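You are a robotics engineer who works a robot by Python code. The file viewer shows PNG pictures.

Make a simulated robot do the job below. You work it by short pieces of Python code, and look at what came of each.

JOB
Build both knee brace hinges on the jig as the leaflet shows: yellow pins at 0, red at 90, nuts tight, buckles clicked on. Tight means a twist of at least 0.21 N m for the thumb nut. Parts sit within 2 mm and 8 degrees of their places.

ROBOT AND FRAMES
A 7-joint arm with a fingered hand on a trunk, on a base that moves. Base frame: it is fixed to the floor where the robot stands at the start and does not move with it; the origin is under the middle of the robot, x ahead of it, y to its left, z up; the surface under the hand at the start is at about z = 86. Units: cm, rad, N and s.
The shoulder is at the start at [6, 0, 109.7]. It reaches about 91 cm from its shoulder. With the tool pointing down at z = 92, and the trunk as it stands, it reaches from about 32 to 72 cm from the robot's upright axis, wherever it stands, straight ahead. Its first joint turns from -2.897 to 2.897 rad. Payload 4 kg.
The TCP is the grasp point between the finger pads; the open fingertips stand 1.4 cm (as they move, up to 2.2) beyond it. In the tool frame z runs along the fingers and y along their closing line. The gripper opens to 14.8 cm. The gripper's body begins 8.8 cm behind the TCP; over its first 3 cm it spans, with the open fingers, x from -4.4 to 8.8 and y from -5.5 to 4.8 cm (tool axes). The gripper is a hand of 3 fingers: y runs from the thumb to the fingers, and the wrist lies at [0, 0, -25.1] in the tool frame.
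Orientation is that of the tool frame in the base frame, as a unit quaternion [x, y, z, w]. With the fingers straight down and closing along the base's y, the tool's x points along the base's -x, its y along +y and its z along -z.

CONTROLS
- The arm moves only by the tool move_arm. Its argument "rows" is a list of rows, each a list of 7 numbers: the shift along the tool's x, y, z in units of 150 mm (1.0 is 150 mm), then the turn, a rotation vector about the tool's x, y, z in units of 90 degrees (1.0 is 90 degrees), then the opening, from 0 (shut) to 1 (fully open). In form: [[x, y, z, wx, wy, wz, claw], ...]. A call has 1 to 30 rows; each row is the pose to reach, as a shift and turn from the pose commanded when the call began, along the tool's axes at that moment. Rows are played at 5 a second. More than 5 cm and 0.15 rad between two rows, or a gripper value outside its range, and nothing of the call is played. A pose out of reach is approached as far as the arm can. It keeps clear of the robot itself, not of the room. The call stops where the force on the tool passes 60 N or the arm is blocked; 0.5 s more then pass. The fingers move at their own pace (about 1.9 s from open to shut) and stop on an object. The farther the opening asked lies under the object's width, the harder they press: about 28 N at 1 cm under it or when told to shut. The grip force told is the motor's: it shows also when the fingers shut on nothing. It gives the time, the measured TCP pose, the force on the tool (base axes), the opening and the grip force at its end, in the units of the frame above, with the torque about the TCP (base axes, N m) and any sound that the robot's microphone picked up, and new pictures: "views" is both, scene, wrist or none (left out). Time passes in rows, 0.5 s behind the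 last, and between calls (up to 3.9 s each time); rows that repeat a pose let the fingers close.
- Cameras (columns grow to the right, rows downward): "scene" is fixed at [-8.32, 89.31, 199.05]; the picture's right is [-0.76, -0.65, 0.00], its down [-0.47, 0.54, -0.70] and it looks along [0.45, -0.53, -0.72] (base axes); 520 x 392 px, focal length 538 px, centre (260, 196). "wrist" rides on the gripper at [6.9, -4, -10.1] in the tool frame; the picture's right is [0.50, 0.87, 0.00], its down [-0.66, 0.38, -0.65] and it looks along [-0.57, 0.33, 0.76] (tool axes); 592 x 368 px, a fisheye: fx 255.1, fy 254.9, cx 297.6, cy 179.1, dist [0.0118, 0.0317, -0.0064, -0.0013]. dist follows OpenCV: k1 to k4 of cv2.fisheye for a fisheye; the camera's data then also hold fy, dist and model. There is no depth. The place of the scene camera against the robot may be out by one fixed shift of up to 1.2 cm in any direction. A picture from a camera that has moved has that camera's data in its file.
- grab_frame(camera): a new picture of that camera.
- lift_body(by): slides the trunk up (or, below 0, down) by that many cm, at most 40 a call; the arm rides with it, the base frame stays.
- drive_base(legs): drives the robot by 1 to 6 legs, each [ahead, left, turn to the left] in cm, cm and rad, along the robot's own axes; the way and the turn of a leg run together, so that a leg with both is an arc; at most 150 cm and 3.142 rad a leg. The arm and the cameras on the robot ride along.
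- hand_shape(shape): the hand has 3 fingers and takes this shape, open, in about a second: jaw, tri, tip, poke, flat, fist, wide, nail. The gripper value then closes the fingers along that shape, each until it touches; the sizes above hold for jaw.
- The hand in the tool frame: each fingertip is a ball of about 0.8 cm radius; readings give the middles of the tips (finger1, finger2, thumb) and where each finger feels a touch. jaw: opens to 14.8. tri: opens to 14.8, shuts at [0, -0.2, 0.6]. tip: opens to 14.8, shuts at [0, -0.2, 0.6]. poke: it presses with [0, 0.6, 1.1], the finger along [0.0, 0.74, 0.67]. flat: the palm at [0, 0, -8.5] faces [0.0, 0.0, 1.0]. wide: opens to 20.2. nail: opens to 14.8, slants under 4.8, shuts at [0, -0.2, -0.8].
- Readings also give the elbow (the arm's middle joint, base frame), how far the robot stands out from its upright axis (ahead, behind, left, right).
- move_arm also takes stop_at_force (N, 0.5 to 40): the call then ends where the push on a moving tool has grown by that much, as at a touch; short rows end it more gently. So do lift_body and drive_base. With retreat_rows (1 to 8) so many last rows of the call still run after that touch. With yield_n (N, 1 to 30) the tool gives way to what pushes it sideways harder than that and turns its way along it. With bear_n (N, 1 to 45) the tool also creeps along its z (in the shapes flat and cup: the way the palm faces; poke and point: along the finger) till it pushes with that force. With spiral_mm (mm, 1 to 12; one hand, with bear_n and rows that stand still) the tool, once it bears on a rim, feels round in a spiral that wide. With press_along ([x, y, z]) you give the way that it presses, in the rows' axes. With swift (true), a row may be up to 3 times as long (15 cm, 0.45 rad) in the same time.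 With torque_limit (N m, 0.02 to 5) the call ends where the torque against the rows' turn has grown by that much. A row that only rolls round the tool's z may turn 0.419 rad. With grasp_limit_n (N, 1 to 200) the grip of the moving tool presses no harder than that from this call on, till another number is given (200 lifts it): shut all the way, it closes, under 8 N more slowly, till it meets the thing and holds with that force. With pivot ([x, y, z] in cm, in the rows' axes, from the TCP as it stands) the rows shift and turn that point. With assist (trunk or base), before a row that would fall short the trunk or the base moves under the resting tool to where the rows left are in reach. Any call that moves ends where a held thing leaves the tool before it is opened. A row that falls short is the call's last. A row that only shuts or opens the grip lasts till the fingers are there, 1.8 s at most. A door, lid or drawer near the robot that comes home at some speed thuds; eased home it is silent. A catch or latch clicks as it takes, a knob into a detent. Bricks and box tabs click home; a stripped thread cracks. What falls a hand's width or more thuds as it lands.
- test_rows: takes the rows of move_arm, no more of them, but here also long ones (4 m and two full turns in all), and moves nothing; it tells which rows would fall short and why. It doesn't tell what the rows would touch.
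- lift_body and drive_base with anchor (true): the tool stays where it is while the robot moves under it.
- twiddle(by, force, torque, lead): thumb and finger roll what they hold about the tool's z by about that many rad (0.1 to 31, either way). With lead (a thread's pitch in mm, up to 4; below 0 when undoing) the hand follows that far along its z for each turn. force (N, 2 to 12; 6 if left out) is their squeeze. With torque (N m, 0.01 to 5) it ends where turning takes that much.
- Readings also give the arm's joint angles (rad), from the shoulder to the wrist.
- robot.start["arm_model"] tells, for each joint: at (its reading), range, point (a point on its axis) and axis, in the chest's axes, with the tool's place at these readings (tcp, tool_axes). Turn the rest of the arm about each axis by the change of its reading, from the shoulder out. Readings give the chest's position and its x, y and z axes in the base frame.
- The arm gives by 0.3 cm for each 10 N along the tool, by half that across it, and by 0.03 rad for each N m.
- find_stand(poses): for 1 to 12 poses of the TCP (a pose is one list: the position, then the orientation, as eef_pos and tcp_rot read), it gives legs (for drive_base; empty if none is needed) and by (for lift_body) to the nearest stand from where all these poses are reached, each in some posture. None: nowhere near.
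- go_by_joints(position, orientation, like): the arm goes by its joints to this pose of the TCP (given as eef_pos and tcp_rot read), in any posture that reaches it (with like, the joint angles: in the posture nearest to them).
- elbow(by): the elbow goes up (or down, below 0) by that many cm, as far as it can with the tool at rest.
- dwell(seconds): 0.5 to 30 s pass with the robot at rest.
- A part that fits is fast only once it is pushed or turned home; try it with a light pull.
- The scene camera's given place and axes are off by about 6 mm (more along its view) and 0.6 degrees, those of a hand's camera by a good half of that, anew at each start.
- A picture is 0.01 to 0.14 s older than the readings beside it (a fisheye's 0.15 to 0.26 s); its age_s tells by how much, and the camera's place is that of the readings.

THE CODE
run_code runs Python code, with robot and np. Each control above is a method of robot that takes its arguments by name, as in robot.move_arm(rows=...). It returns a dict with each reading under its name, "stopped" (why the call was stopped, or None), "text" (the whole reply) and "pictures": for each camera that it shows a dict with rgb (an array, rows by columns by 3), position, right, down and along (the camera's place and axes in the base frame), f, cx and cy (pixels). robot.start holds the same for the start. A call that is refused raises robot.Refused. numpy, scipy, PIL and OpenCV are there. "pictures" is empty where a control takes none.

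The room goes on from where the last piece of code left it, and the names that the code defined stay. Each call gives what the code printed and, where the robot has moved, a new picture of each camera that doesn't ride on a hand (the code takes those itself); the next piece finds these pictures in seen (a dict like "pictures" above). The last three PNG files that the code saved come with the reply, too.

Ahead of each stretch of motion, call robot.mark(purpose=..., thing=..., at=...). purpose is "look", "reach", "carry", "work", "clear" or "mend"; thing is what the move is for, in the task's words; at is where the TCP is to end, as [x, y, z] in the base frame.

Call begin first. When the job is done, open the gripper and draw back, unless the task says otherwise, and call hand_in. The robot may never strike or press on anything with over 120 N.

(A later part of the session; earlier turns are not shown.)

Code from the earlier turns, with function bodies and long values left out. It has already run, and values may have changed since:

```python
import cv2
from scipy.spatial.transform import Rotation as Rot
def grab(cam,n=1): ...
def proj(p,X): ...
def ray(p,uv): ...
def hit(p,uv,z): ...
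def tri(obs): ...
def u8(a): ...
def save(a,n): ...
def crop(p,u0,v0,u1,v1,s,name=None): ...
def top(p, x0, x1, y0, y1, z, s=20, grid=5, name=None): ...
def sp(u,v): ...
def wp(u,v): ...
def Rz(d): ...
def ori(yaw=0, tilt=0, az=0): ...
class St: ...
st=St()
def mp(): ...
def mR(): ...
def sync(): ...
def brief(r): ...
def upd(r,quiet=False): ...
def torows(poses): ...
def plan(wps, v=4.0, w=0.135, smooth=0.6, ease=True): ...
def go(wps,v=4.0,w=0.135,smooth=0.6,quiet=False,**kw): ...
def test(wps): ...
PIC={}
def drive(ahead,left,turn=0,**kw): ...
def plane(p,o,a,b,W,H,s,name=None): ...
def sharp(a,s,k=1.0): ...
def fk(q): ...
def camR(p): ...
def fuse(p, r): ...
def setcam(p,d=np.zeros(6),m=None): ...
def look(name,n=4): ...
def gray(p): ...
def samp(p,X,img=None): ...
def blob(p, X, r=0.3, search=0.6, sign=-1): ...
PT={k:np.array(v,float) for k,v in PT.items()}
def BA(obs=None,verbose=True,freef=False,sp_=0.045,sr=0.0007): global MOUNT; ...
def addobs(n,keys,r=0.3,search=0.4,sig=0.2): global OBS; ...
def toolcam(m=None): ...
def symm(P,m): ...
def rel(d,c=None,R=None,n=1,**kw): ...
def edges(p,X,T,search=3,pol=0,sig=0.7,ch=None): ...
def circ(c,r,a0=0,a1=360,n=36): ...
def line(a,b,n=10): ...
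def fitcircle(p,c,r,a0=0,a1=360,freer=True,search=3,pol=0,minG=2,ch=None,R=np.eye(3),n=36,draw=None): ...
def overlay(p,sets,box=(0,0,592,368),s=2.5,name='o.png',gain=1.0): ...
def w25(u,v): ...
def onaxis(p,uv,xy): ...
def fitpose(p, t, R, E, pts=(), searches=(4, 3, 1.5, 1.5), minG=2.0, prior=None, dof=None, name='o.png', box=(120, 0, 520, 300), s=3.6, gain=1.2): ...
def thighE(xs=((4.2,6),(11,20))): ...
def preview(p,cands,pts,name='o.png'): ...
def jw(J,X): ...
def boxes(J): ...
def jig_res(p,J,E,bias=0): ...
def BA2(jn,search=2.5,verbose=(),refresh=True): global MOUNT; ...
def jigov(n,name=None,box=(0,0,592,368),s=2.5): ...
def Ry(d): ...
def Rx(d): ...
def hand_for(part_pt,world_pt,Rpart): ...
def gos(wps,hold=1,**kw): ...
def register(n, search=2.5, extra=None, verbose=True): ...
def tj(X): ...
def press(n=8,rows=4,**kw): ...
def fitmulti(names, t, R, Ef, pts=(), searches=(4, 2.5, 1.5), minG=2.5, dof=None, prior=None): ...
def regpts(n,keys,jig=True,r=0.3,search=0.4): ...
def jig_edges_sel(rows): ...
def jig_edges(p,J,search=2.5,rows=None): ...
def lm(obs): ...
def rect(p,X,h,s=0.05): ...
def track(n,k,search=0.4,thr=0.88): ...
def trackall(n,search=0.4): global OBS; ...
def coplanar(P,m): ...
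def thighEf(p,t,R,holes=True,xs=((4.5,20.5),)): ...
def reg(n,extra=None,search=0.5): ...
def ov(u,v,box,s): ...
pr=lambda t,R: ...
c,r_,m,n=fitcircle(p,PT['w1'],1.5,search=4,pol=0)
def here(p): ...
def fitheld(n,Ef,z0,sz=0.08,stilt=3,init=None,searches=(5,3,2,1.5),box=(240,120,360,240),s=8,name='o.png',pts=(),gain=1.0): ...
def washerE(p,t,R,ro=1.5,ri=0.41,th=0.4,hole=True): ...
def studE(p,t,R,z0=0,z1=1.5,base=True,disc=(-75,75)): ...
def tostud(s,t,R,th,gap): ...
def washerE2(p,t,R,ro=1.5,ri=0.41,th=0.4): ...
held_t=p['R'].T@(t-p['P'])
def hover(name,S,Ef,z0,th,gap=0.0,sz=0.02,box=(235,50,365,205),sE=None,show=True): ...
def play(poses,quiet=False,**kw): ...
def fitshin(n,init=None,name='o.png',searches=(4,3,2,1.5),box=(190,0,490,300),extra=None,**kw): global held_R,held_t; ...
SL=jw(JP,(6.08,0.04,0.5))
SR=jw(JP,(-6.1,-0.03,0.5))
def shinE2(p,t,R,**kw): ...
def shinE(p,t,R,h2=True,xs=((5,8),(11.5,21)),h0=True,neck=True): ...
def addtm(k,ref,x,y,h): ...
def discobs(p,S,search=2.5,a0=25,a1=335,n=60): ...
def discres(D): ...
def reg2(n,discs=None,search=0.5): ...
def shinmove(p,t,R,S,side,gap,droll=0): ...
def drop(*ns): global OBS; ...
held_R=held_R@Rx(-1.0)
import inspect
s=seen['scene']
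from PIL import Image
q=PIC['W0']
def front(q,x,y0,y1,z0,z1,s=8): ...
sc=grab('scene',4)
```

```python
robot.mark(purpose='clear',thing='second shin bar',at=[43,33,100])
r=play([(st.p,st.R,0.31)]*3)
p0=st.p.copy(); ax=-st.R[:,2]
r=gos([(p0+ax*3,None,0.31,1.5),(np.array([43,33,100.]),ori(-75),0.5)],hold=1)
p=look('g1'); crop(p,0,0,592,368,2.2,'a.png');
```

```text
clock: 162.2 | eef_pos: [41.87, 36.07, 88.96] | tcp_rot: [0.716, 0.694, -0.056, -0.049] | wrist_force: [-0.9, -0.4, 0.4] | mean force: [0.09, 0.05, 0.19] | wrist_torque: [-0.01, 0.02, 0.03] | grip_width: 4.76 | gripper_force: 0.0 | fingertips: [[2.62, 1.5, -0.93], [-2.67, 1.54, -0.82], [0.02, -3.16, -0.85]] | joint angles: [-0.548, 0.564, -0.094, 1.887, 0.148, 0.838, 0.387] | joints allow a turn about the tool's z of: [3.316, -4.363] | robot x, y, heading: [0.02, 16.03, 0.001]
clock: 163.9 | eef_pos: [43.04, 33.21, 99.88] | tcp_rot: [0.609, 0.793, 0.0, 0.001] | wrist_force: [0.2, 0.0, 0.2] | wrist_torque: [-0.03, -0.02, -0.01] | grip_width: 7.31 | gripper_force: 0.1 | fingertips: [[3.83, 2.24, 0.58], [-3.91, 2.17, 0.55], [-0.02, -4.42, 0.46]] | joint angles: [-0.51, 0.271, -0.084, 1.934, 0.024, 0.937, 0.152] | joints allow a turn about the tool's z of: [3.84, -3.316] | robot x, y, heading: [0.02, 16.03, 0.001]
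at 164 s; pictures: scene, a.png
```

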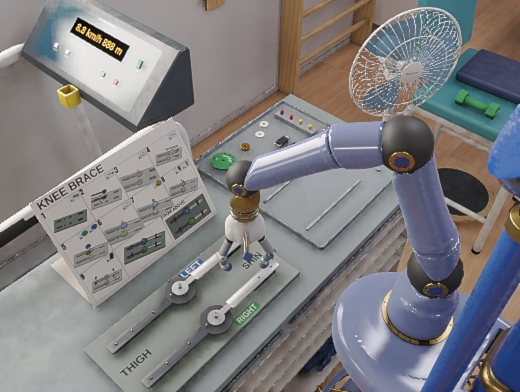

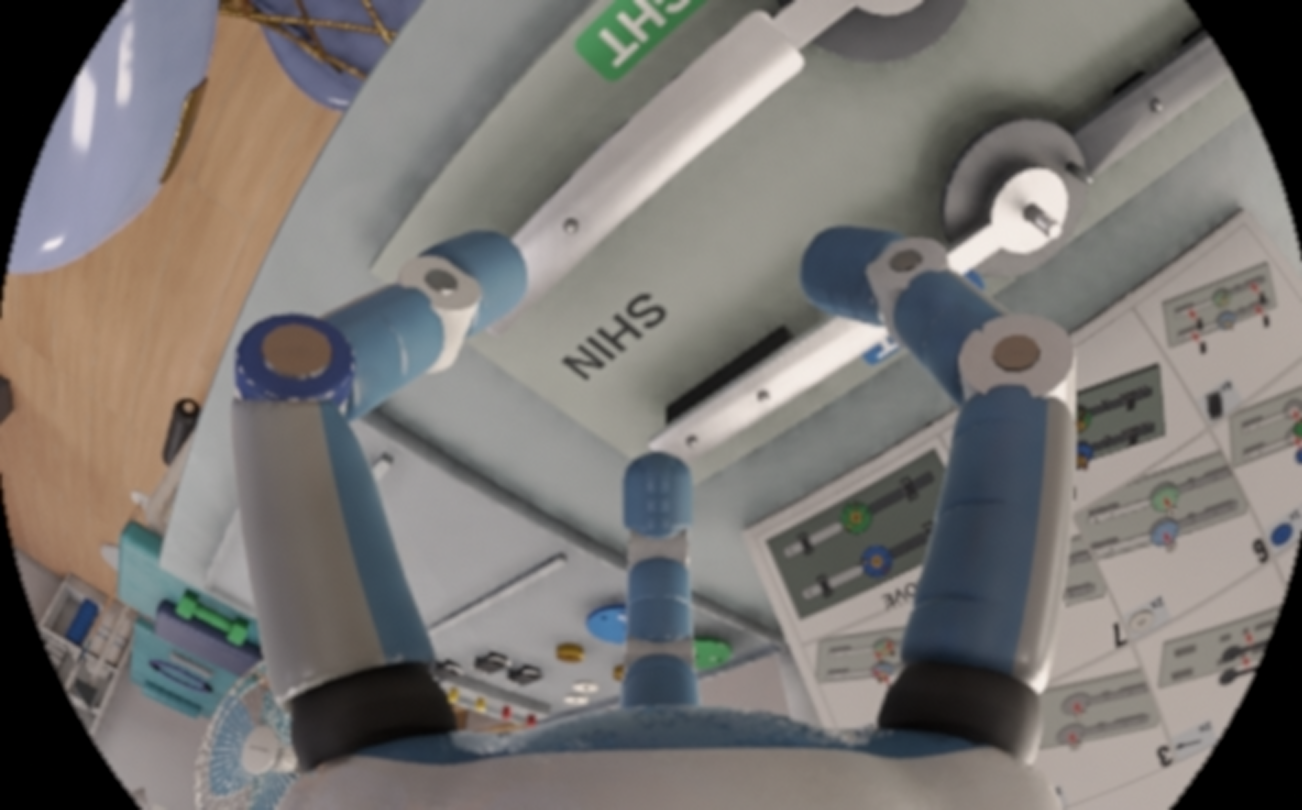

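```python
robot.mark(purpose='reach',thing='blue dial',at=[44.8,25.5,100])
c0=st.r['clock']
r=drive(1.8,-7.5); print(r['clock']-c0, r['stopped'], r['stands out']); print(r['text'])
```

```text
clock: 165.4 | eef_pos: [44.9, 25.56, 100.07] | tcp_rot: [0.609, 0.793, -0.001, 0.001] | wrist_force: [0.4, -0.7, 1.2] | wrist_torque: [-0.03, -0.01, 0.0] | grip_width: 7.3 | gripper_force: 0.0 | fingertips: [[3.83, 2.24, 0.58], [-3.91, 2.17, 0.55], [0.03, -4.54, 0.63]] | joint angles: [-0.51, 0.271, -0.086, 1.932, 0.024, 0.937, 0.154] | robot x, y, heading: [1.8, 8.25, -0.003]
1.5 None [49.1, 30.4, 33.8, 30.6]
clock: 165.4
eef_pos: [44.9, 25.56, 100.07]
tcp_rot: [0.609, 0.793, -0.001, 0.001]
wrist_force: [0.4, -0.7, 1.2]
wrist_torque: [-0.03, -0.01, 0.0]
grip_width: 7.3
gripper_force: 0.0
shape: nail
fingertips: [[3.83, 2.24, 0.58], [-3.91, 2.17, 0.55], [0.03, -4.54, 0.63]]
joint angles: [-0.51, 0.271, -0.086, 1.932, 0.024, 0.937, 0.154]
elbow: [18.99, 14.23, 141.37]
trunk travel left (down, up): [-53.3, 5.7]
robot x, y, heading: [1.8, 8.25, -0.003]
stands out: [49.1, 30.4, 33.8, 30.6]
chest position: [1.81, 8.42, 109.79]
chest axes: [[1.0, -0.0012, 0.0], [0.0012, 1.0, -0.0004], [0.0, 0.0004, 1.0]]
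at 165 s; pictures: scene
```

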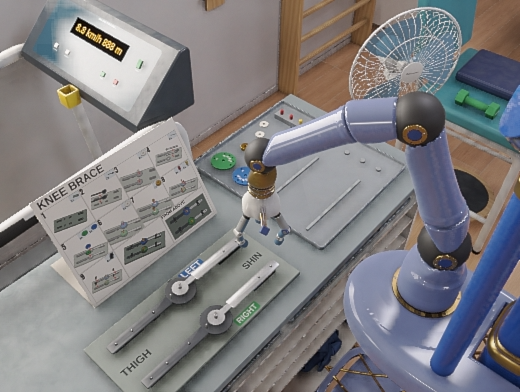

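```python
sc=grab('scene',6)
Image.fromarray(u8(sc['rgb'])[300:392,280:420]).resize((1260,828),Image.LANCZOS).save('a.png')
top(sc,10,45,-15,35,26,s=22,grid=5,name='b.png');
```

```text
at 165 s; pictures: a.png, b.png
```

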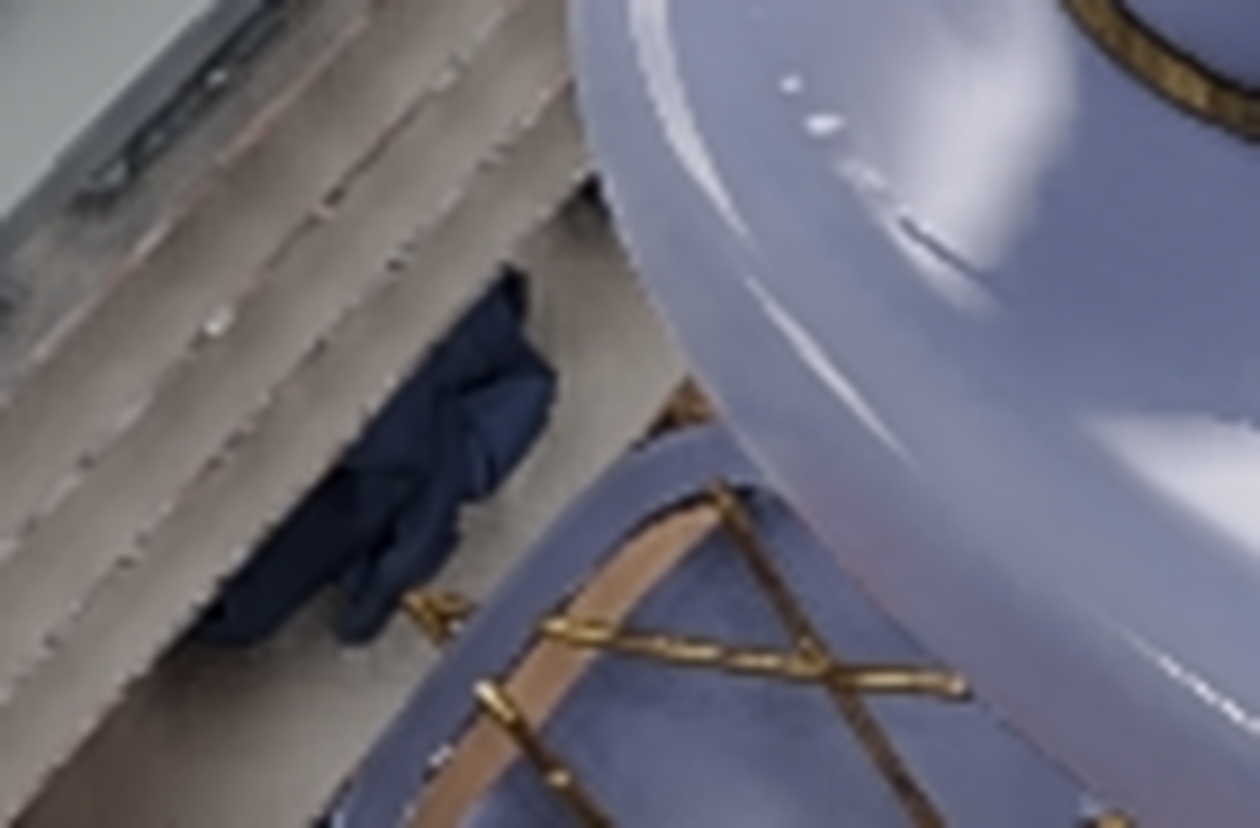

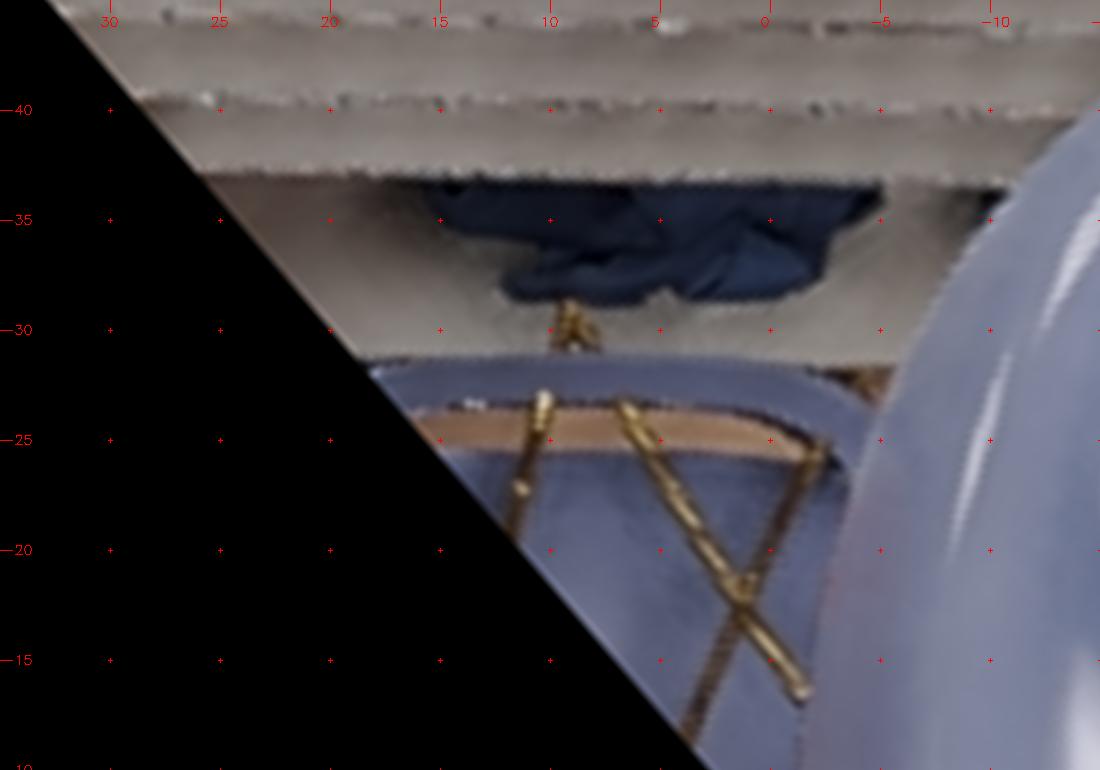

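```python
robot.mark(purpose='reach',thing='blue dial',at=[46.8,18.5,100])
c0=st.r['clock']
r=drive(1.9,-7.0); print(r['clock']-c0, r['stopped'], r['stands out']); print(r['chest position'],r['chest axes'])
```

```text
clock: 166.8 | eef_pos: [46.76, 18.59, 100.05] | tcp_rot: [0.609, 0.793, -0.001, 0.001] | wrist_force: [0.2, 0.7, 0.2] | wrist_torque: [-0.01, 0.0, 0.0] | grip_width: 7.3 | gripper_force: 0.0 | fingertips: [[3.83, 2.24, 0.58], [-3.91, 2.17, 0.55], [0.03, -4.54, 0.63]] | joint angles: [-0.51, 0.271, -0.086, 1.932, 0.024, 0.937, 0.154] | robot x, y, heading: [3.69, 1.3, 0.002]
1.4000000000000057 None [49.1, 32.5, 33.8, 29.3]
[3.84, 1.42, 109.88] [[1.0, 0.0006, 0.0], [-0.0006, 1.0, -0.0003], [0.0, 0.0003, 1.0]]
at 167 s; pictures: scene
```

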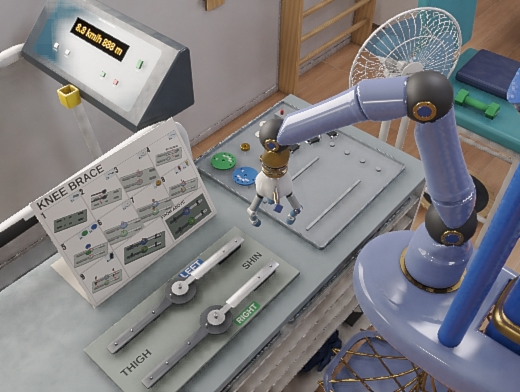

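```python
b0=PT['b0']
robot.mark(purpose='reach',thing='blue dial',at=[b0[0],b0[1],88.15])
wps=[(np.array([b0[0]-0.5,b0[1]+0.5,94.0]),ori(26),0.64),(np.array([b0[0],b0[1],91.3]),ori(30),0.64,1.5)]
print(test(wps))
r=gos(wps,hold=1)
p=look('g2'); overlay(p,[np.array([PT[k] for k in('b0','bk','by','g0','gk','n1','n2','w3','w4')])],(0,0,592,368),2.2,'a.png')
```

```text
17 every row is in reach
fingertips at the last pose, as now bent (base frame): [[64.8, 3.5, 90.7], [71.6, 7.4, 90.7], [71.6, -0.4, 90.7]]
None
clock: 170.5 | eef_pos: [69.21, 3.58, 91.31] | tcp_rot: [-0.259, 0.966, 0.002, -0.001] | wrist_force: [-0.8, -1.0, -0.6] | wrist_torque: [-0.01, -0.04, -0.01] | grip_width: 9.31 | gripper_force: 0.2 | fingertips: [[4.79, 2.7, 0.57], [-4.71, 2.67, 0.51], [-0.04, -5.46, 0.58]] | joint angles: [0.086, 0.93, 0.232, 1.103, -0.201, 1.129, -1.953] | joints allow a turn about the tool's z of: [5.411, -1.222] | robot x, y, heading: [3.68, 1.33, 0.002]
at 171 s; pictures: scene, a.png
```

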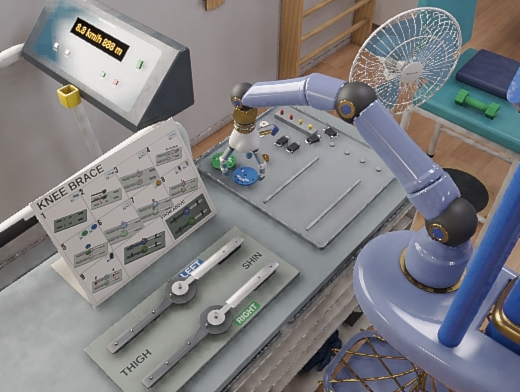

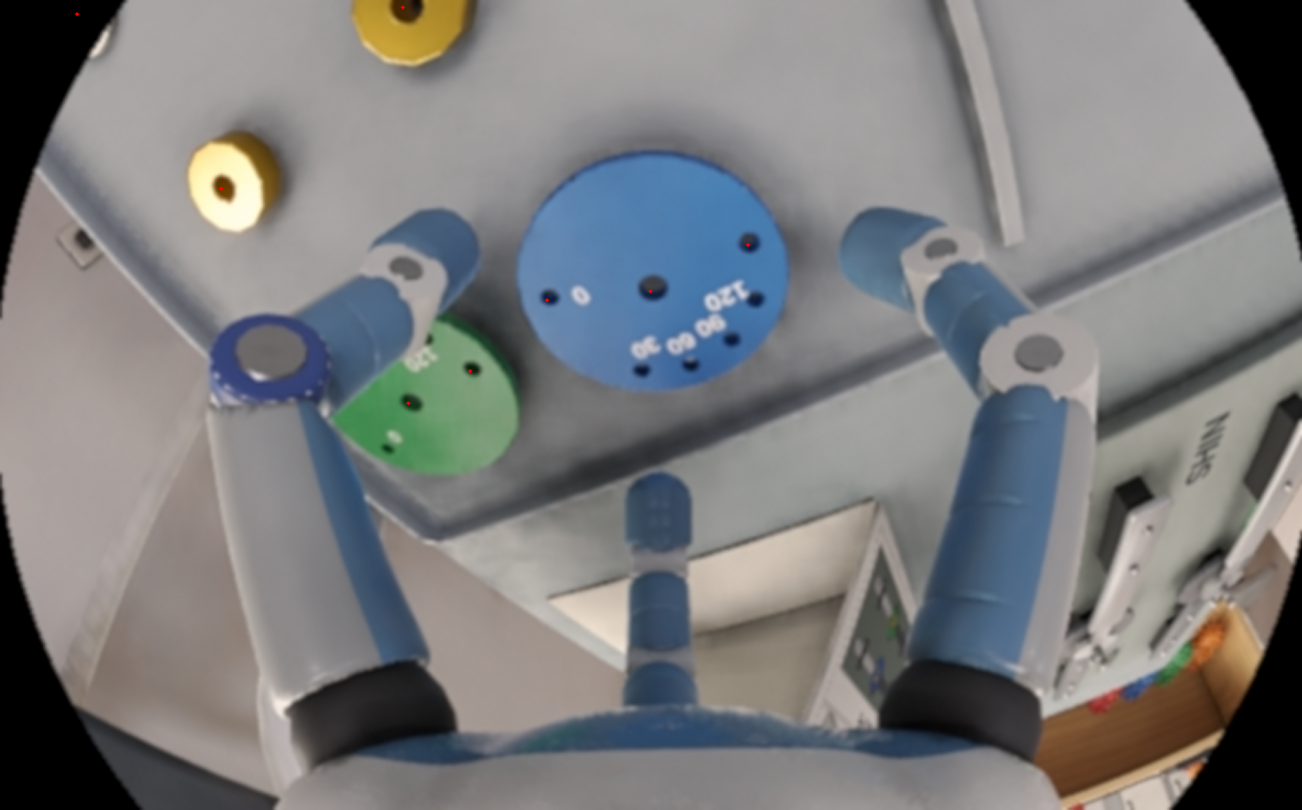

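```python
regpts('g2',['b0','bk','by','g0','gk','n1','n2'],r=0.28)
p=PIC['g2']; print(p['P'],st.p-p['P'])
top(p,64.5,74.5,-1.5,8.5,87.89,s=100,grid=1,name='a.png')
c=PT['b0']
for a in (0,-33,-63,-93,-123,157):
    X=c+3*np.array([np.cos(np.radians(180+a)),np.sin(np.radians(180+a)),0]); uv,w=blob(p,X,0.25,0.5); Y=hit(p,uv,c[2])-c
    print(a,np.hypot(*Y[:2]).round(3),np.degrees(np.arctan2(Y[1],Y[0])).round(2),w)
print(fitcircle(p,c,3.85))
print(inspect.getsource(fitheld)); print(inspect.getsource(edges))
```

```text
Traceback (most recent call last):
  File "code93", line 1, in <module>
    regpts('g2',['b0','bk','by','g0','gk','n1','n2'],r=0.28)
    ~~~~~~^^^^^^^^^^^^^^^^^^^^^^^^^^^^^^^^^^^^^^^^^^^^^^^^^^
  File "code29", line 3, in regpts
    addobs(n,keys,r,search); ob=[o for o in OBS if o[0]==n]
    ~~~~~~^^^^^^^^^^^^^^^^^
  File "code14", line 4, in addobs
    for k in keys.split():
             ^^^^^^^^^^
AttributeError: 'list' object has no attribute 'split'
at 171 s; pictures: none, as the robot has not moved
```

```python
regpts('g2','b0 bk by g0 gk n1 n2',r=0.28)
p=PIC['g2']; print(p['P'],st.p-p['P'])
top(p,64.5,74.5,-1.5,8.5,87.89,s=100,grid=1,name='a.png')
c=PT['b0']
for a in (0,-36,-66,-96,-126,156):
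    X=c+3*np.array([np.cos(np.radians(180+a)),np.sin(np.radians(180+a)),0]); uv,w=blob(p,X,0.25,0.5); Y=hit(p,uv,c[2])-c
    print(a,np.hypot(*Y[:2]).round(3),np.degrees(np.arctan2(Y[1],Y[0])).round(2),w)
print(fitcircle(p,c,3.85))
```

```text
reg g2 0 [ 0.05  -0.053  0.09 ] [ 0.009  0.118 -0.011] sd [0.018 0.019 0.042] med 0.78 cmd-act [ 0.087 -0.045 -0.161]
{'b0': 0.75, 'bk': 0.2, 'by': 0.64, 'g0': 0.57, 'gk': 0.43, 'n1': 1.35, 'n2': 0.35}
[69.348  3.529 91.461] [ 0.087 -0.045 -0.161]
0 3.058 179.55 31.797918441988216
-36 3.011 144.37 37.56547729904237
-66 2.952 114.3 32.536494037675645
-96 2.998 83.49 28.804049751648627
-126 2.948 53.22 37.22237708192904
156 2.995 -26.06 40.7889422960552
(array([69.39 ,  3.413, 87.894]), np.float64(3.875479789248805), 0.1292970159991542, 36)
at 171 s; pictures: a.png
```

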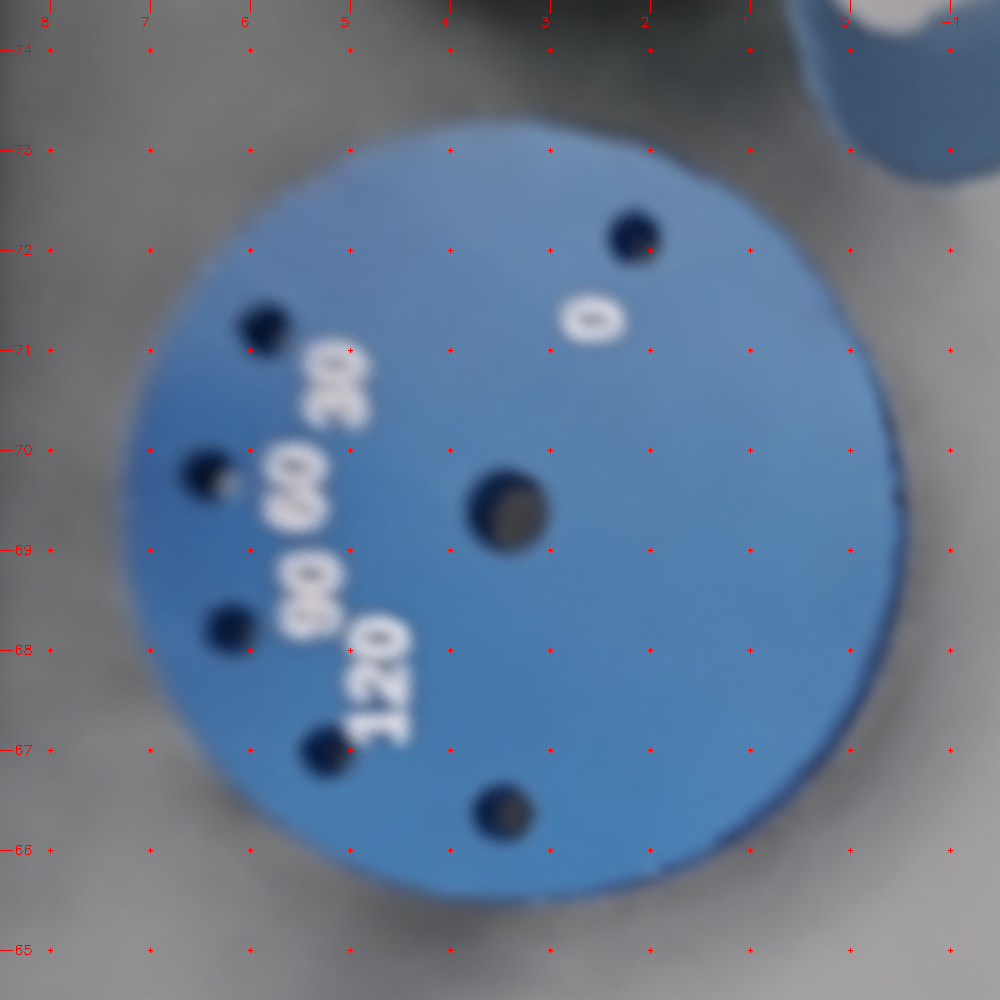

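```python
HOLES={'key':0,'120':-35.5,'90':-65.5,'60':-95.5,'30':-125.5,'0':154.5}
def hpos(k,sg): a=np.radians(HOLES[k]*sg); return np.array([3*np.cos(a),3*np.sin(a),0])
def dialE(p,t,R,sg=1,rim=True,centre=True,skip=()):
    c=R.T@(p['position']-t); a=np.degrees(np.arctan2(c[1],c[0])); E=[]
    if rim: E+= [circ((0,0,0),3.875,a+75,a+285,40)+(0,0.3)]
    if centre: E.append(circ((0,0,0),0.41,0,360,14)+(0,0.3))
    for k in HOLES:
        if k not in skip: E.append(circ(hpos(k,sg),0.29 if k=='key' else 0.27,0,360,8)+(0,0.35))
    return E
t,R=fitmulti(['g2'],[69.39,3.41,87.89],Rz(179.5),lambda p,t,R:dialE(p,t,R,1),searches=(2.5,1.5,1.5))
tg=st.p+np.array([t[0]-p['P'][0],t[1]-p['P'][1],0]); tg[2]=88.15
r=gos([(tg,None,None,1.2)],hold=0,stop_at_force=2.5)
print(r['stopped'])
r=play([(st.p,st.R,0)]*7,grasp_limit_n=10)
p=look('g3'); crop(p,150,20,450,280,4,'a.png');
```

```text
fit t [69.386  3.431 87.896] ypr [178.958   0.362   0.597] med 0.45
clock: 172.4 | eef_pos: [69.31, 3.42, 88.03] | tcp_rot: [-0.259, 0.966, 0.002, -0.001] | wrist_force: [-0.1, -0.3, 1.1] | wrist_torque: [0.01, -0.02, 0.0] | grip_width: 9.31 | gripper_force: 0.1 | fingertips: [[4.79, 2.7, 0.57], [-4.71, 2.67, 0.51], [-0.04, -5.46, 0.58]] | joint angles: [0.086, 0.979, 0.227, 1.115, -0.209, 1.07, -1.95] | joints allow a turn about the tool's z of: [5.585, -1.222] | robot x, y, heading: [3.68, 1.33, 0.002]
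None
clock: 174.6 | eef_pos: [69.31, 3.42, 88.05] | tcp_rot: [-0.259, 0.966, 0.002, -0.001] | wrist_force: [-0.2, 0.3, -0.8] | mean force: [-0.24, 0.18, 0.05] | wrist_torque: [-0.01, -0.02, -0.03] | grip_width: 7.2 | gripper_force: 9.7 | fingertips: [[3.9, 2.24, 0.59], [-3.7, 2.11, 0.51], [-0.03, -4.4, 0.62]] | touch: [[3.45, 2.07, 0.56], [-3.32, 1.9, 0.47], [0.07, -3.87, 0.59]] | joint angles: [0.086, 0.979, 0.227, 1.115, -0.209, 1.07, -1.948] | joints allow a turn about the tool's z of: [5.585, -1.222] | robot x, y, heading: [3.68, 1.33, 0.002]
at 175 s; pictures: scene, a.png
```

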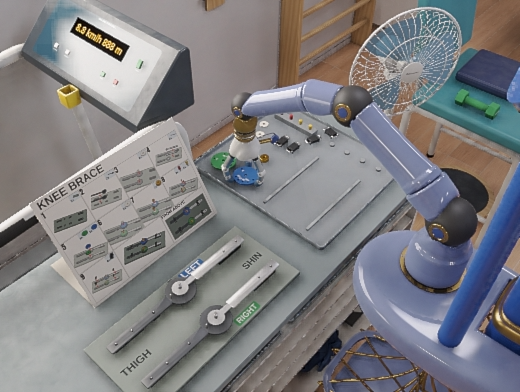

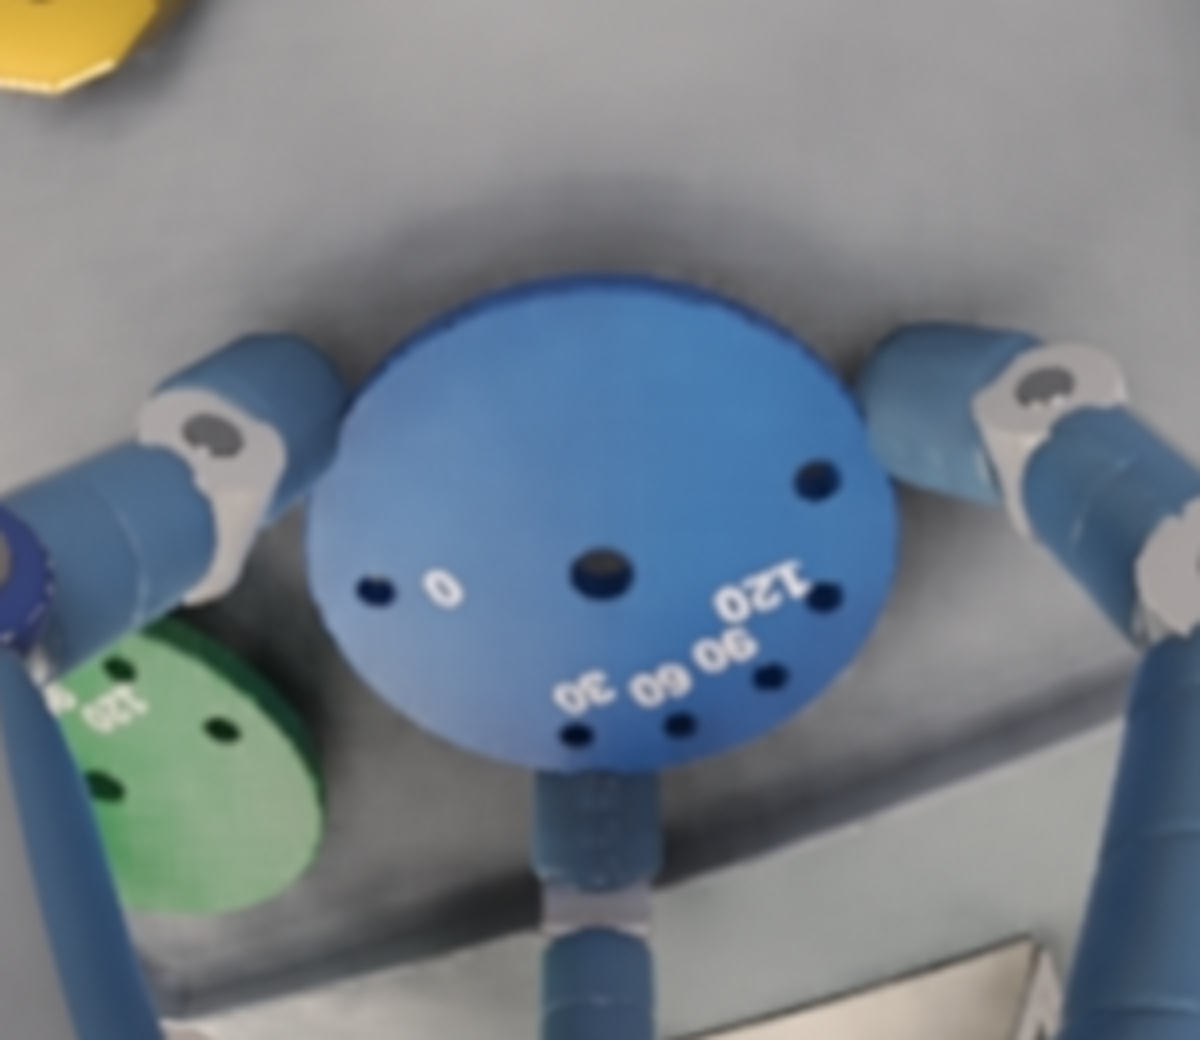

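```python
def fitdial(n,sg,init=None,name=None,searches=(4,2.5,1.5),**kw):
    global held_t,held_R
    p=PIC[n]; t,R=(p['P']+p['R']@held_t,p['R']@held_R) if init is None else init
    Ef=lambda p,t,R:dialE(p,t,R,sg,**kw)
    t,R=fitmulti([n],t,R,Ef,searches=searches)
    held_t=p['R'].T@(t-p['P']); held_R=p['R'].T@R
    print('in tool',held_t,'axis',held_R[:,2],'key ang',np.degrees(np.arctan2(held_R[1,0],held_R[0,0])).round(2))
    if name: overlay(p,[np.vstack([e[0]@R.T+t for e in Ef(p,t,R)])],(150,20,450,280),4,name)
    return t,R
t,R=fitdial('g3',1,init=(np.array([69.33,3.43,87.89]),Rz(179)))
def keyE(S,ang=88.62):
    K=S+3*np.array([np.cos(np.radians(ang)),np.sin(np.radians(ang)),0])
    return np.vstack([circ(K,0.22,n=8)[0],circ(K+[0,0,1.45],0.22,n=8)[0],circ(S+[0,0,2.8],0.3,n=8)[0]])
ims=[]
for n,S in [('c3',SL),('c6',SL),('e10',SL),('g1',SL),('d4',SR),('d7',SR),('b18',SR),('a11',SL)]:
    q=PIC[n]; uv=proj(q,S+[0,1.8,1]); u,v=int(uv[0]),int(uv[1]); print(n,u,v)
    u=min(max(u,45),547); v=min(max(v,45),323)
    overlay(q,[keyE(S)],(u-45,v-45,u+45,v+45),4,'t.png'); ims.append(np.array(Image.open('t.png'))[:360,:360,:3])
save(np.vstack([np.hstack(ims[:4]),np.hstack(ims[4:])]),'a.png')
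```

```text
fit t [69.279  3.416 87.972] ypr [178.835  -0.043  -0.   ] med 0.46
in tool [0.125 0.039 0.15 ] axis [-0.     0.004 -1.   ] key ang 31.13
c3 322 147
c6 321 149
e10 407 -68
g1 482 86
d4 323 148
d7 316 133
b18 268 134
a11 262 90
at 175 s; pictures: t.png, a.png
```

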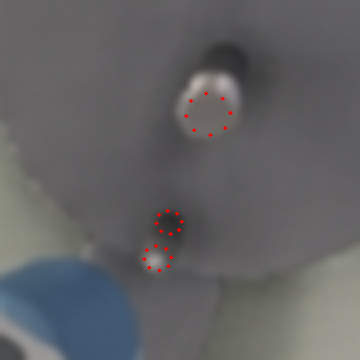

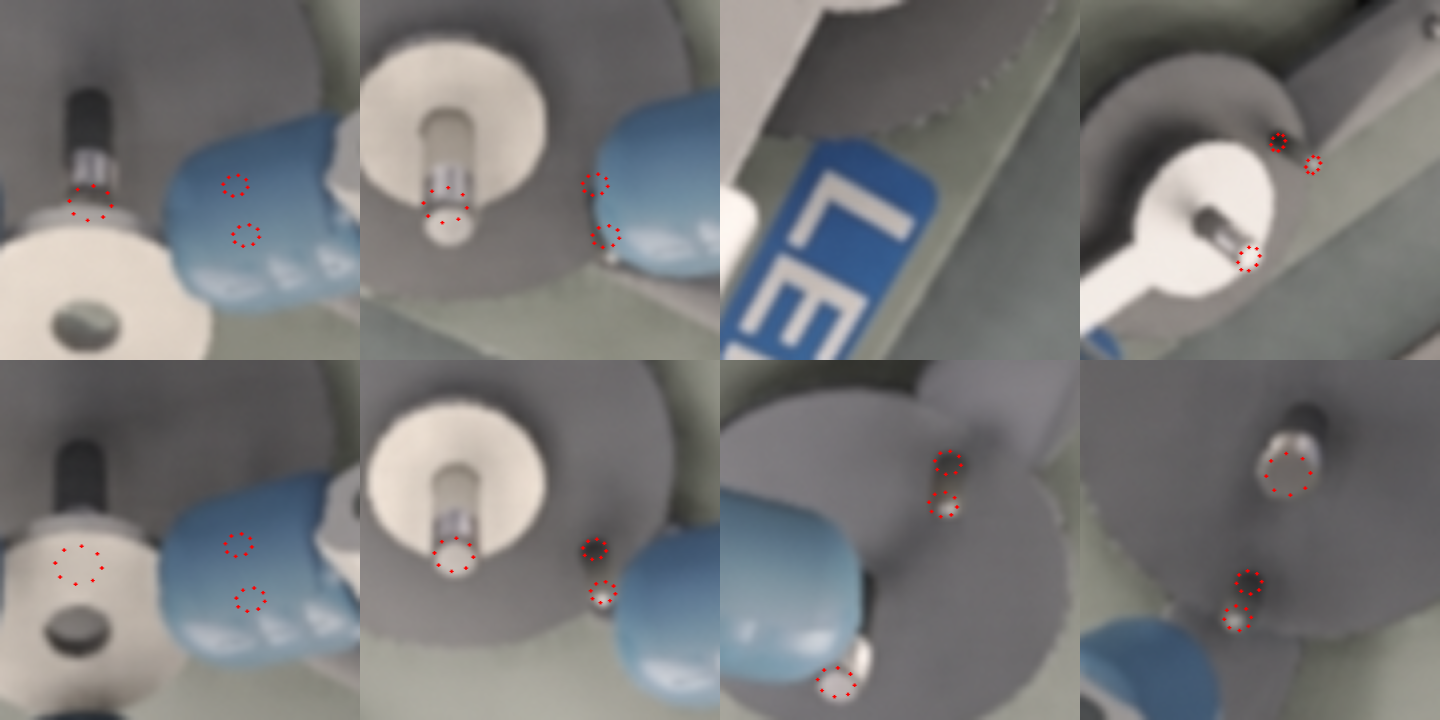

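```python
JY=88.62
Pn,Rn=hand_for(np.array([0,0,-0.5]),SL+[0,0,2.8+0.7],Rz(JY))
print(Pn,Rot.from_matrix(Rn).as_quat())
robot.mark(purpose='carry',thing='blue dial',at=list(Pn))
p0=st.p.copy()
wps=[(p0+[0,0,2.5],None,0,1.2),(np.array([59.5,13,96.5]),ori(0),0),(Pn+[0,-1,2.2],Rn,0),(Pn,Rn,0,0.9)]
test(wps)
r=gos(wps,hold=2)
p=look('g4'); D=reg2('g4'); t,R=fitdial('g4',1)
overlay(p,[np.vstack([e[0]@R.T+t for e in dialE(p,t,R,1)]),np.vstack([circ(SL,3.9)[0],circ(SR,3.9)[0],keyE(SR)])],(0,0,592,368),2.3,'a.png')
print(tj(t+R@[0,0,-0.5]),tj(SL))
```

```text
[53.599 45.102 93.571] [0.502 0.865 0.001 0.001]
19 every row is in reach
fingertips at the last pose, as now bent (base frame): [[53.5, 49.6, 93.0], [57.2, 42.9, 93.1], [49.7, 42.9, 93.0]]
clock: 176.2 | eef_pos: [64.84, 7.63, 93.36] | tcp_rot: [-0.145, 0.989, -0.002, 0.005] | wrist_force: [-1.1, 0.4, 0.6] | wrist_torque: [-0.01, -0.02, -0.01] | grip_width: 6.01 | gripper_force: 0.0 | fingertips: [[3.15, 1.84, -0.16], [-2.97, 1.71, -0.4], [0.04, -3.77, -0.18]] | joint angles: [0.009, 0.763, 0.195, 1.354, -0.162, 1.031, -1.646] | joints allow a turn about the tool's z of: [5.236, -1.745] | robot x, y, heading: [3.69, 1.33, 0.002] | stopped in row 7: the held thing left the tool; the commanded pose is now the measured one
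reg g4 0 [ 0.066  0.042 -0.058] [ 0.419 -0.109  0.846] sd [0.046 0.049 0.047] med 0.44 cmd-act [-0.126 -0.054  0.096]
{'jS': 0.17, 'jN': 0.11, 'jHI': 0.13, 'js0': 0.14, 'js1': 0.1, 'js2': 0.06, 'js3': 0.15}
disc pts [24, 10] 0.46400620020041233
fit t [64.707  7.482 93.553] ypr [163.674   6.368  10.632] med 0.19
in tool [ 0.304 -0.12  -0.291] axis [-0.018  0.209 -0.978] key ang 33.08
[ 18.15  -37.532   4.144] [6.08 0.04 0.5 ]
at 177 s; pictures: scene, a.png
```

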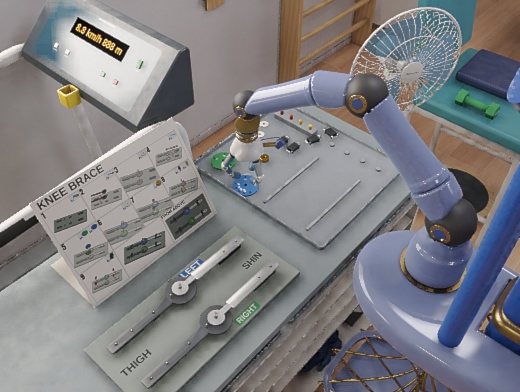

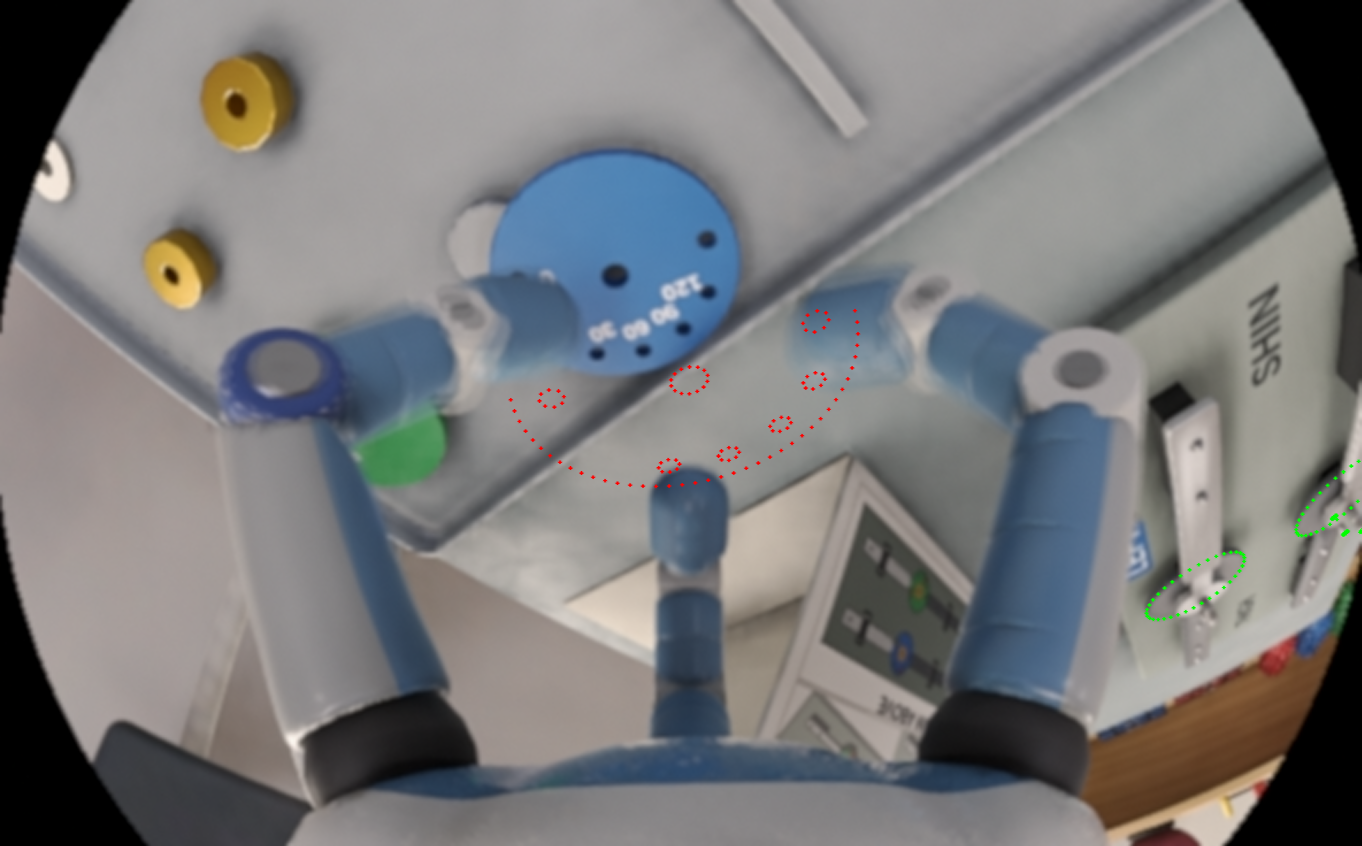

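```python
p=look('g5'); regpts('g5','n1 n2',r=0.3); print(st.c, st.p)
c=hit(p,np.array([615,275])/2.3,87.5); k=hit(p,np.array([707,240])/2.3,87.2); print(c,k)
a=np.degrees(np.arctan2(*(k-c)[1::-1]))
pts=[('g5',np.zeros(3),np.array([615,275])/2.3,1.0)]+[('g5',hpos(kk,1),np.array(uv)/2.3,1.0) for kk,uv in [('key',(707,240)),('120',(708,292)),('90',(683,329)),('60',(643,351)),('30',(597,354))]]
t,R=fitmulti(['g5'],c,Rz(a),lambda p,t,R:[],pts,searches=(1,))
t,R=fitmulti(['g5'],t,R,lambda p,t,R:dialE(p,t,R,1,skip=('0',))+[circ((0,0,0),3.875,0,360,40)+(0,0.5)],searches=(2,1.5))
overlay(p,[np.vstack([e[0]@R.T+t for e in dialE(p,t,R,1)])],(160,30,380,200),5.5,'a.png')
print(R[:,2], np.degrees(np.arccos(R[2,2])))
top(p,60,76,-3,13,87.35,s=60,grid=1,name='b.png');
```

```text
reg g5 0 [ 0.067 -0.007 -0.008] [0.017 0.107 0.08 ] sd [0.053 0.035 0.055] med 0.21 cmd-act [-0.127 -0.005  0.046]
{'n1': 0.25, 'n2': 0.27}
0 [64.84  7.63 93.36]
[66.809  6.359 87.5  ] [64.032  7.536 87.2  ]
fit t [66.741  6.323 87.647] ypr [156.701   6.991   1.855] med 0.03
fit t [66.758  6.319 87.668] ypr [156.81    7.864   3.468] med 0.58
[-0.102  0.109  0.989] 8.590334749071658
at 178 s; pictures: a.png, b.png
```

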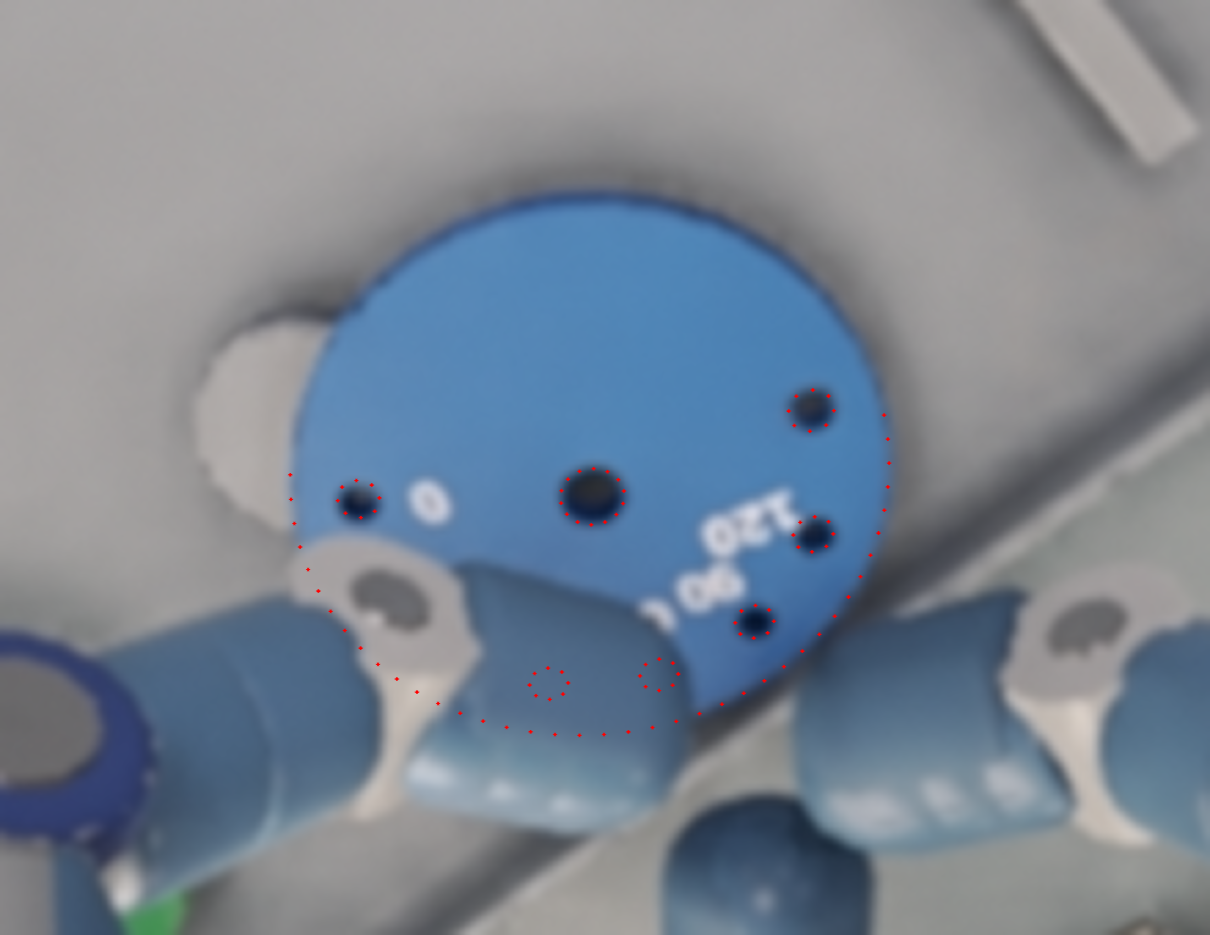

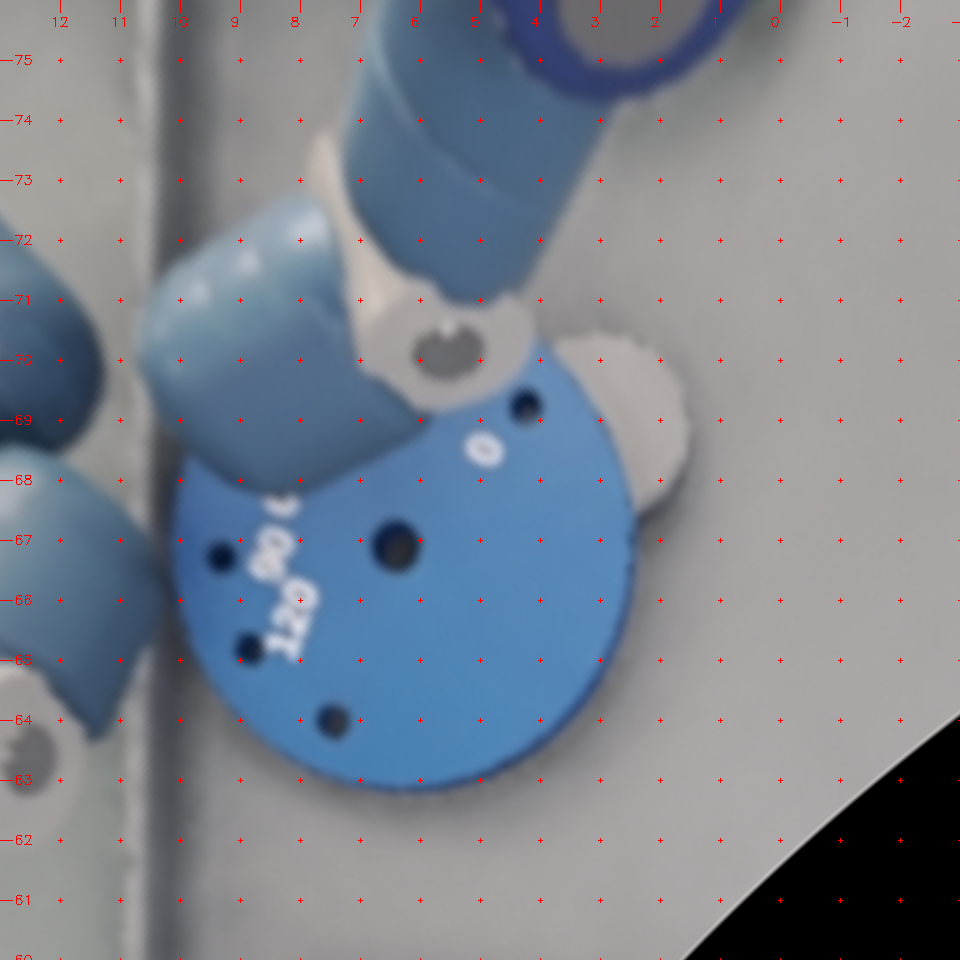

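```python
dc=t+R@[0,0,-0.25]; print(dc)
robot.mark(purpose='mend',thing='blue dial',at=[dc[0],dc[1],88.05])
r=upd(robot.hand_shape(shape='tri')); st.c=1.0
r=gos([(np.array([dc[0],dc[1]-0.1,90.6]),ori(0),0.565,2)],hold=2)
p=look('g6'); t,R=fitmulti(['g6'],t,R,lambda p,t,R:dialE(p,t,R,1),searches=(4,2.5,1.5))
print(p['P'],t+R@[0,0,-0.25]-p['P'])
overlay(p,[np.vstack([e[0]@R.T+t for e in dialE(p,t,R,1)]),p['P']+p['tips']@p['R'].T-[0,0,2.6]],(100,0,500,300),3,'a.png')
```

```text
[66.784  6.291 87.421]
clock: 178.9 | eef_pos: [64.96, 7.69, 93.28] | tcp_rot: [-0.146, 0.989, -0.002, 0.005] | wrist_force: [0.7, -0.6, 0.6] | wrist_torque: [-0.01, 0.01, 0.05] | grip_width: 13.96 | gripper_force: 0.0 | fingertips: [[6.81, 3.91, 0.65], [-6.9, 3.91, 0.66], [0.0, -7.92, 0.71]] | joint angles: [0.009, 0.763, 0.195, 1.354, -0.162, 1.031, -1.646] | robot x, y, heading: [3.68, 1.33, 0.002]
clock: 181.2 | eef_pos: [66.87, 6.11, 90.54] | tcp_rot: [0.0, 1.0, 0.001, 0.0] | wrist_force: [-0.9, 0.1, -0.1] | mean force: [-0.18, 0.09, 0.03] | wrist_torque: [-0.01, -0.01, -0.01] | grip_width: 8.13 | gripper_force: 0.1 | fingertips: [[3.92, 2.28, 0.57], [-3.93, 2.46, 0.57], [0.02, -5.05, 0.58]] | joint angles: [-0.009, 0.86, 0.127, 1.255, -0.113, 1.035, -1.421] | joints allow a turn about the tool's z of: [5.061, -1.92] | robot x, y, heading: [3.68, 1.33, 0.002]
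fit t [66.762  6.368 87.618] ypr [157.463   6.417   3.678] med 0.79
[66.911  6.208 90.48 ] [-0.129  0.135 -3.109]
at 181 s; pictures: scene, a.png
```

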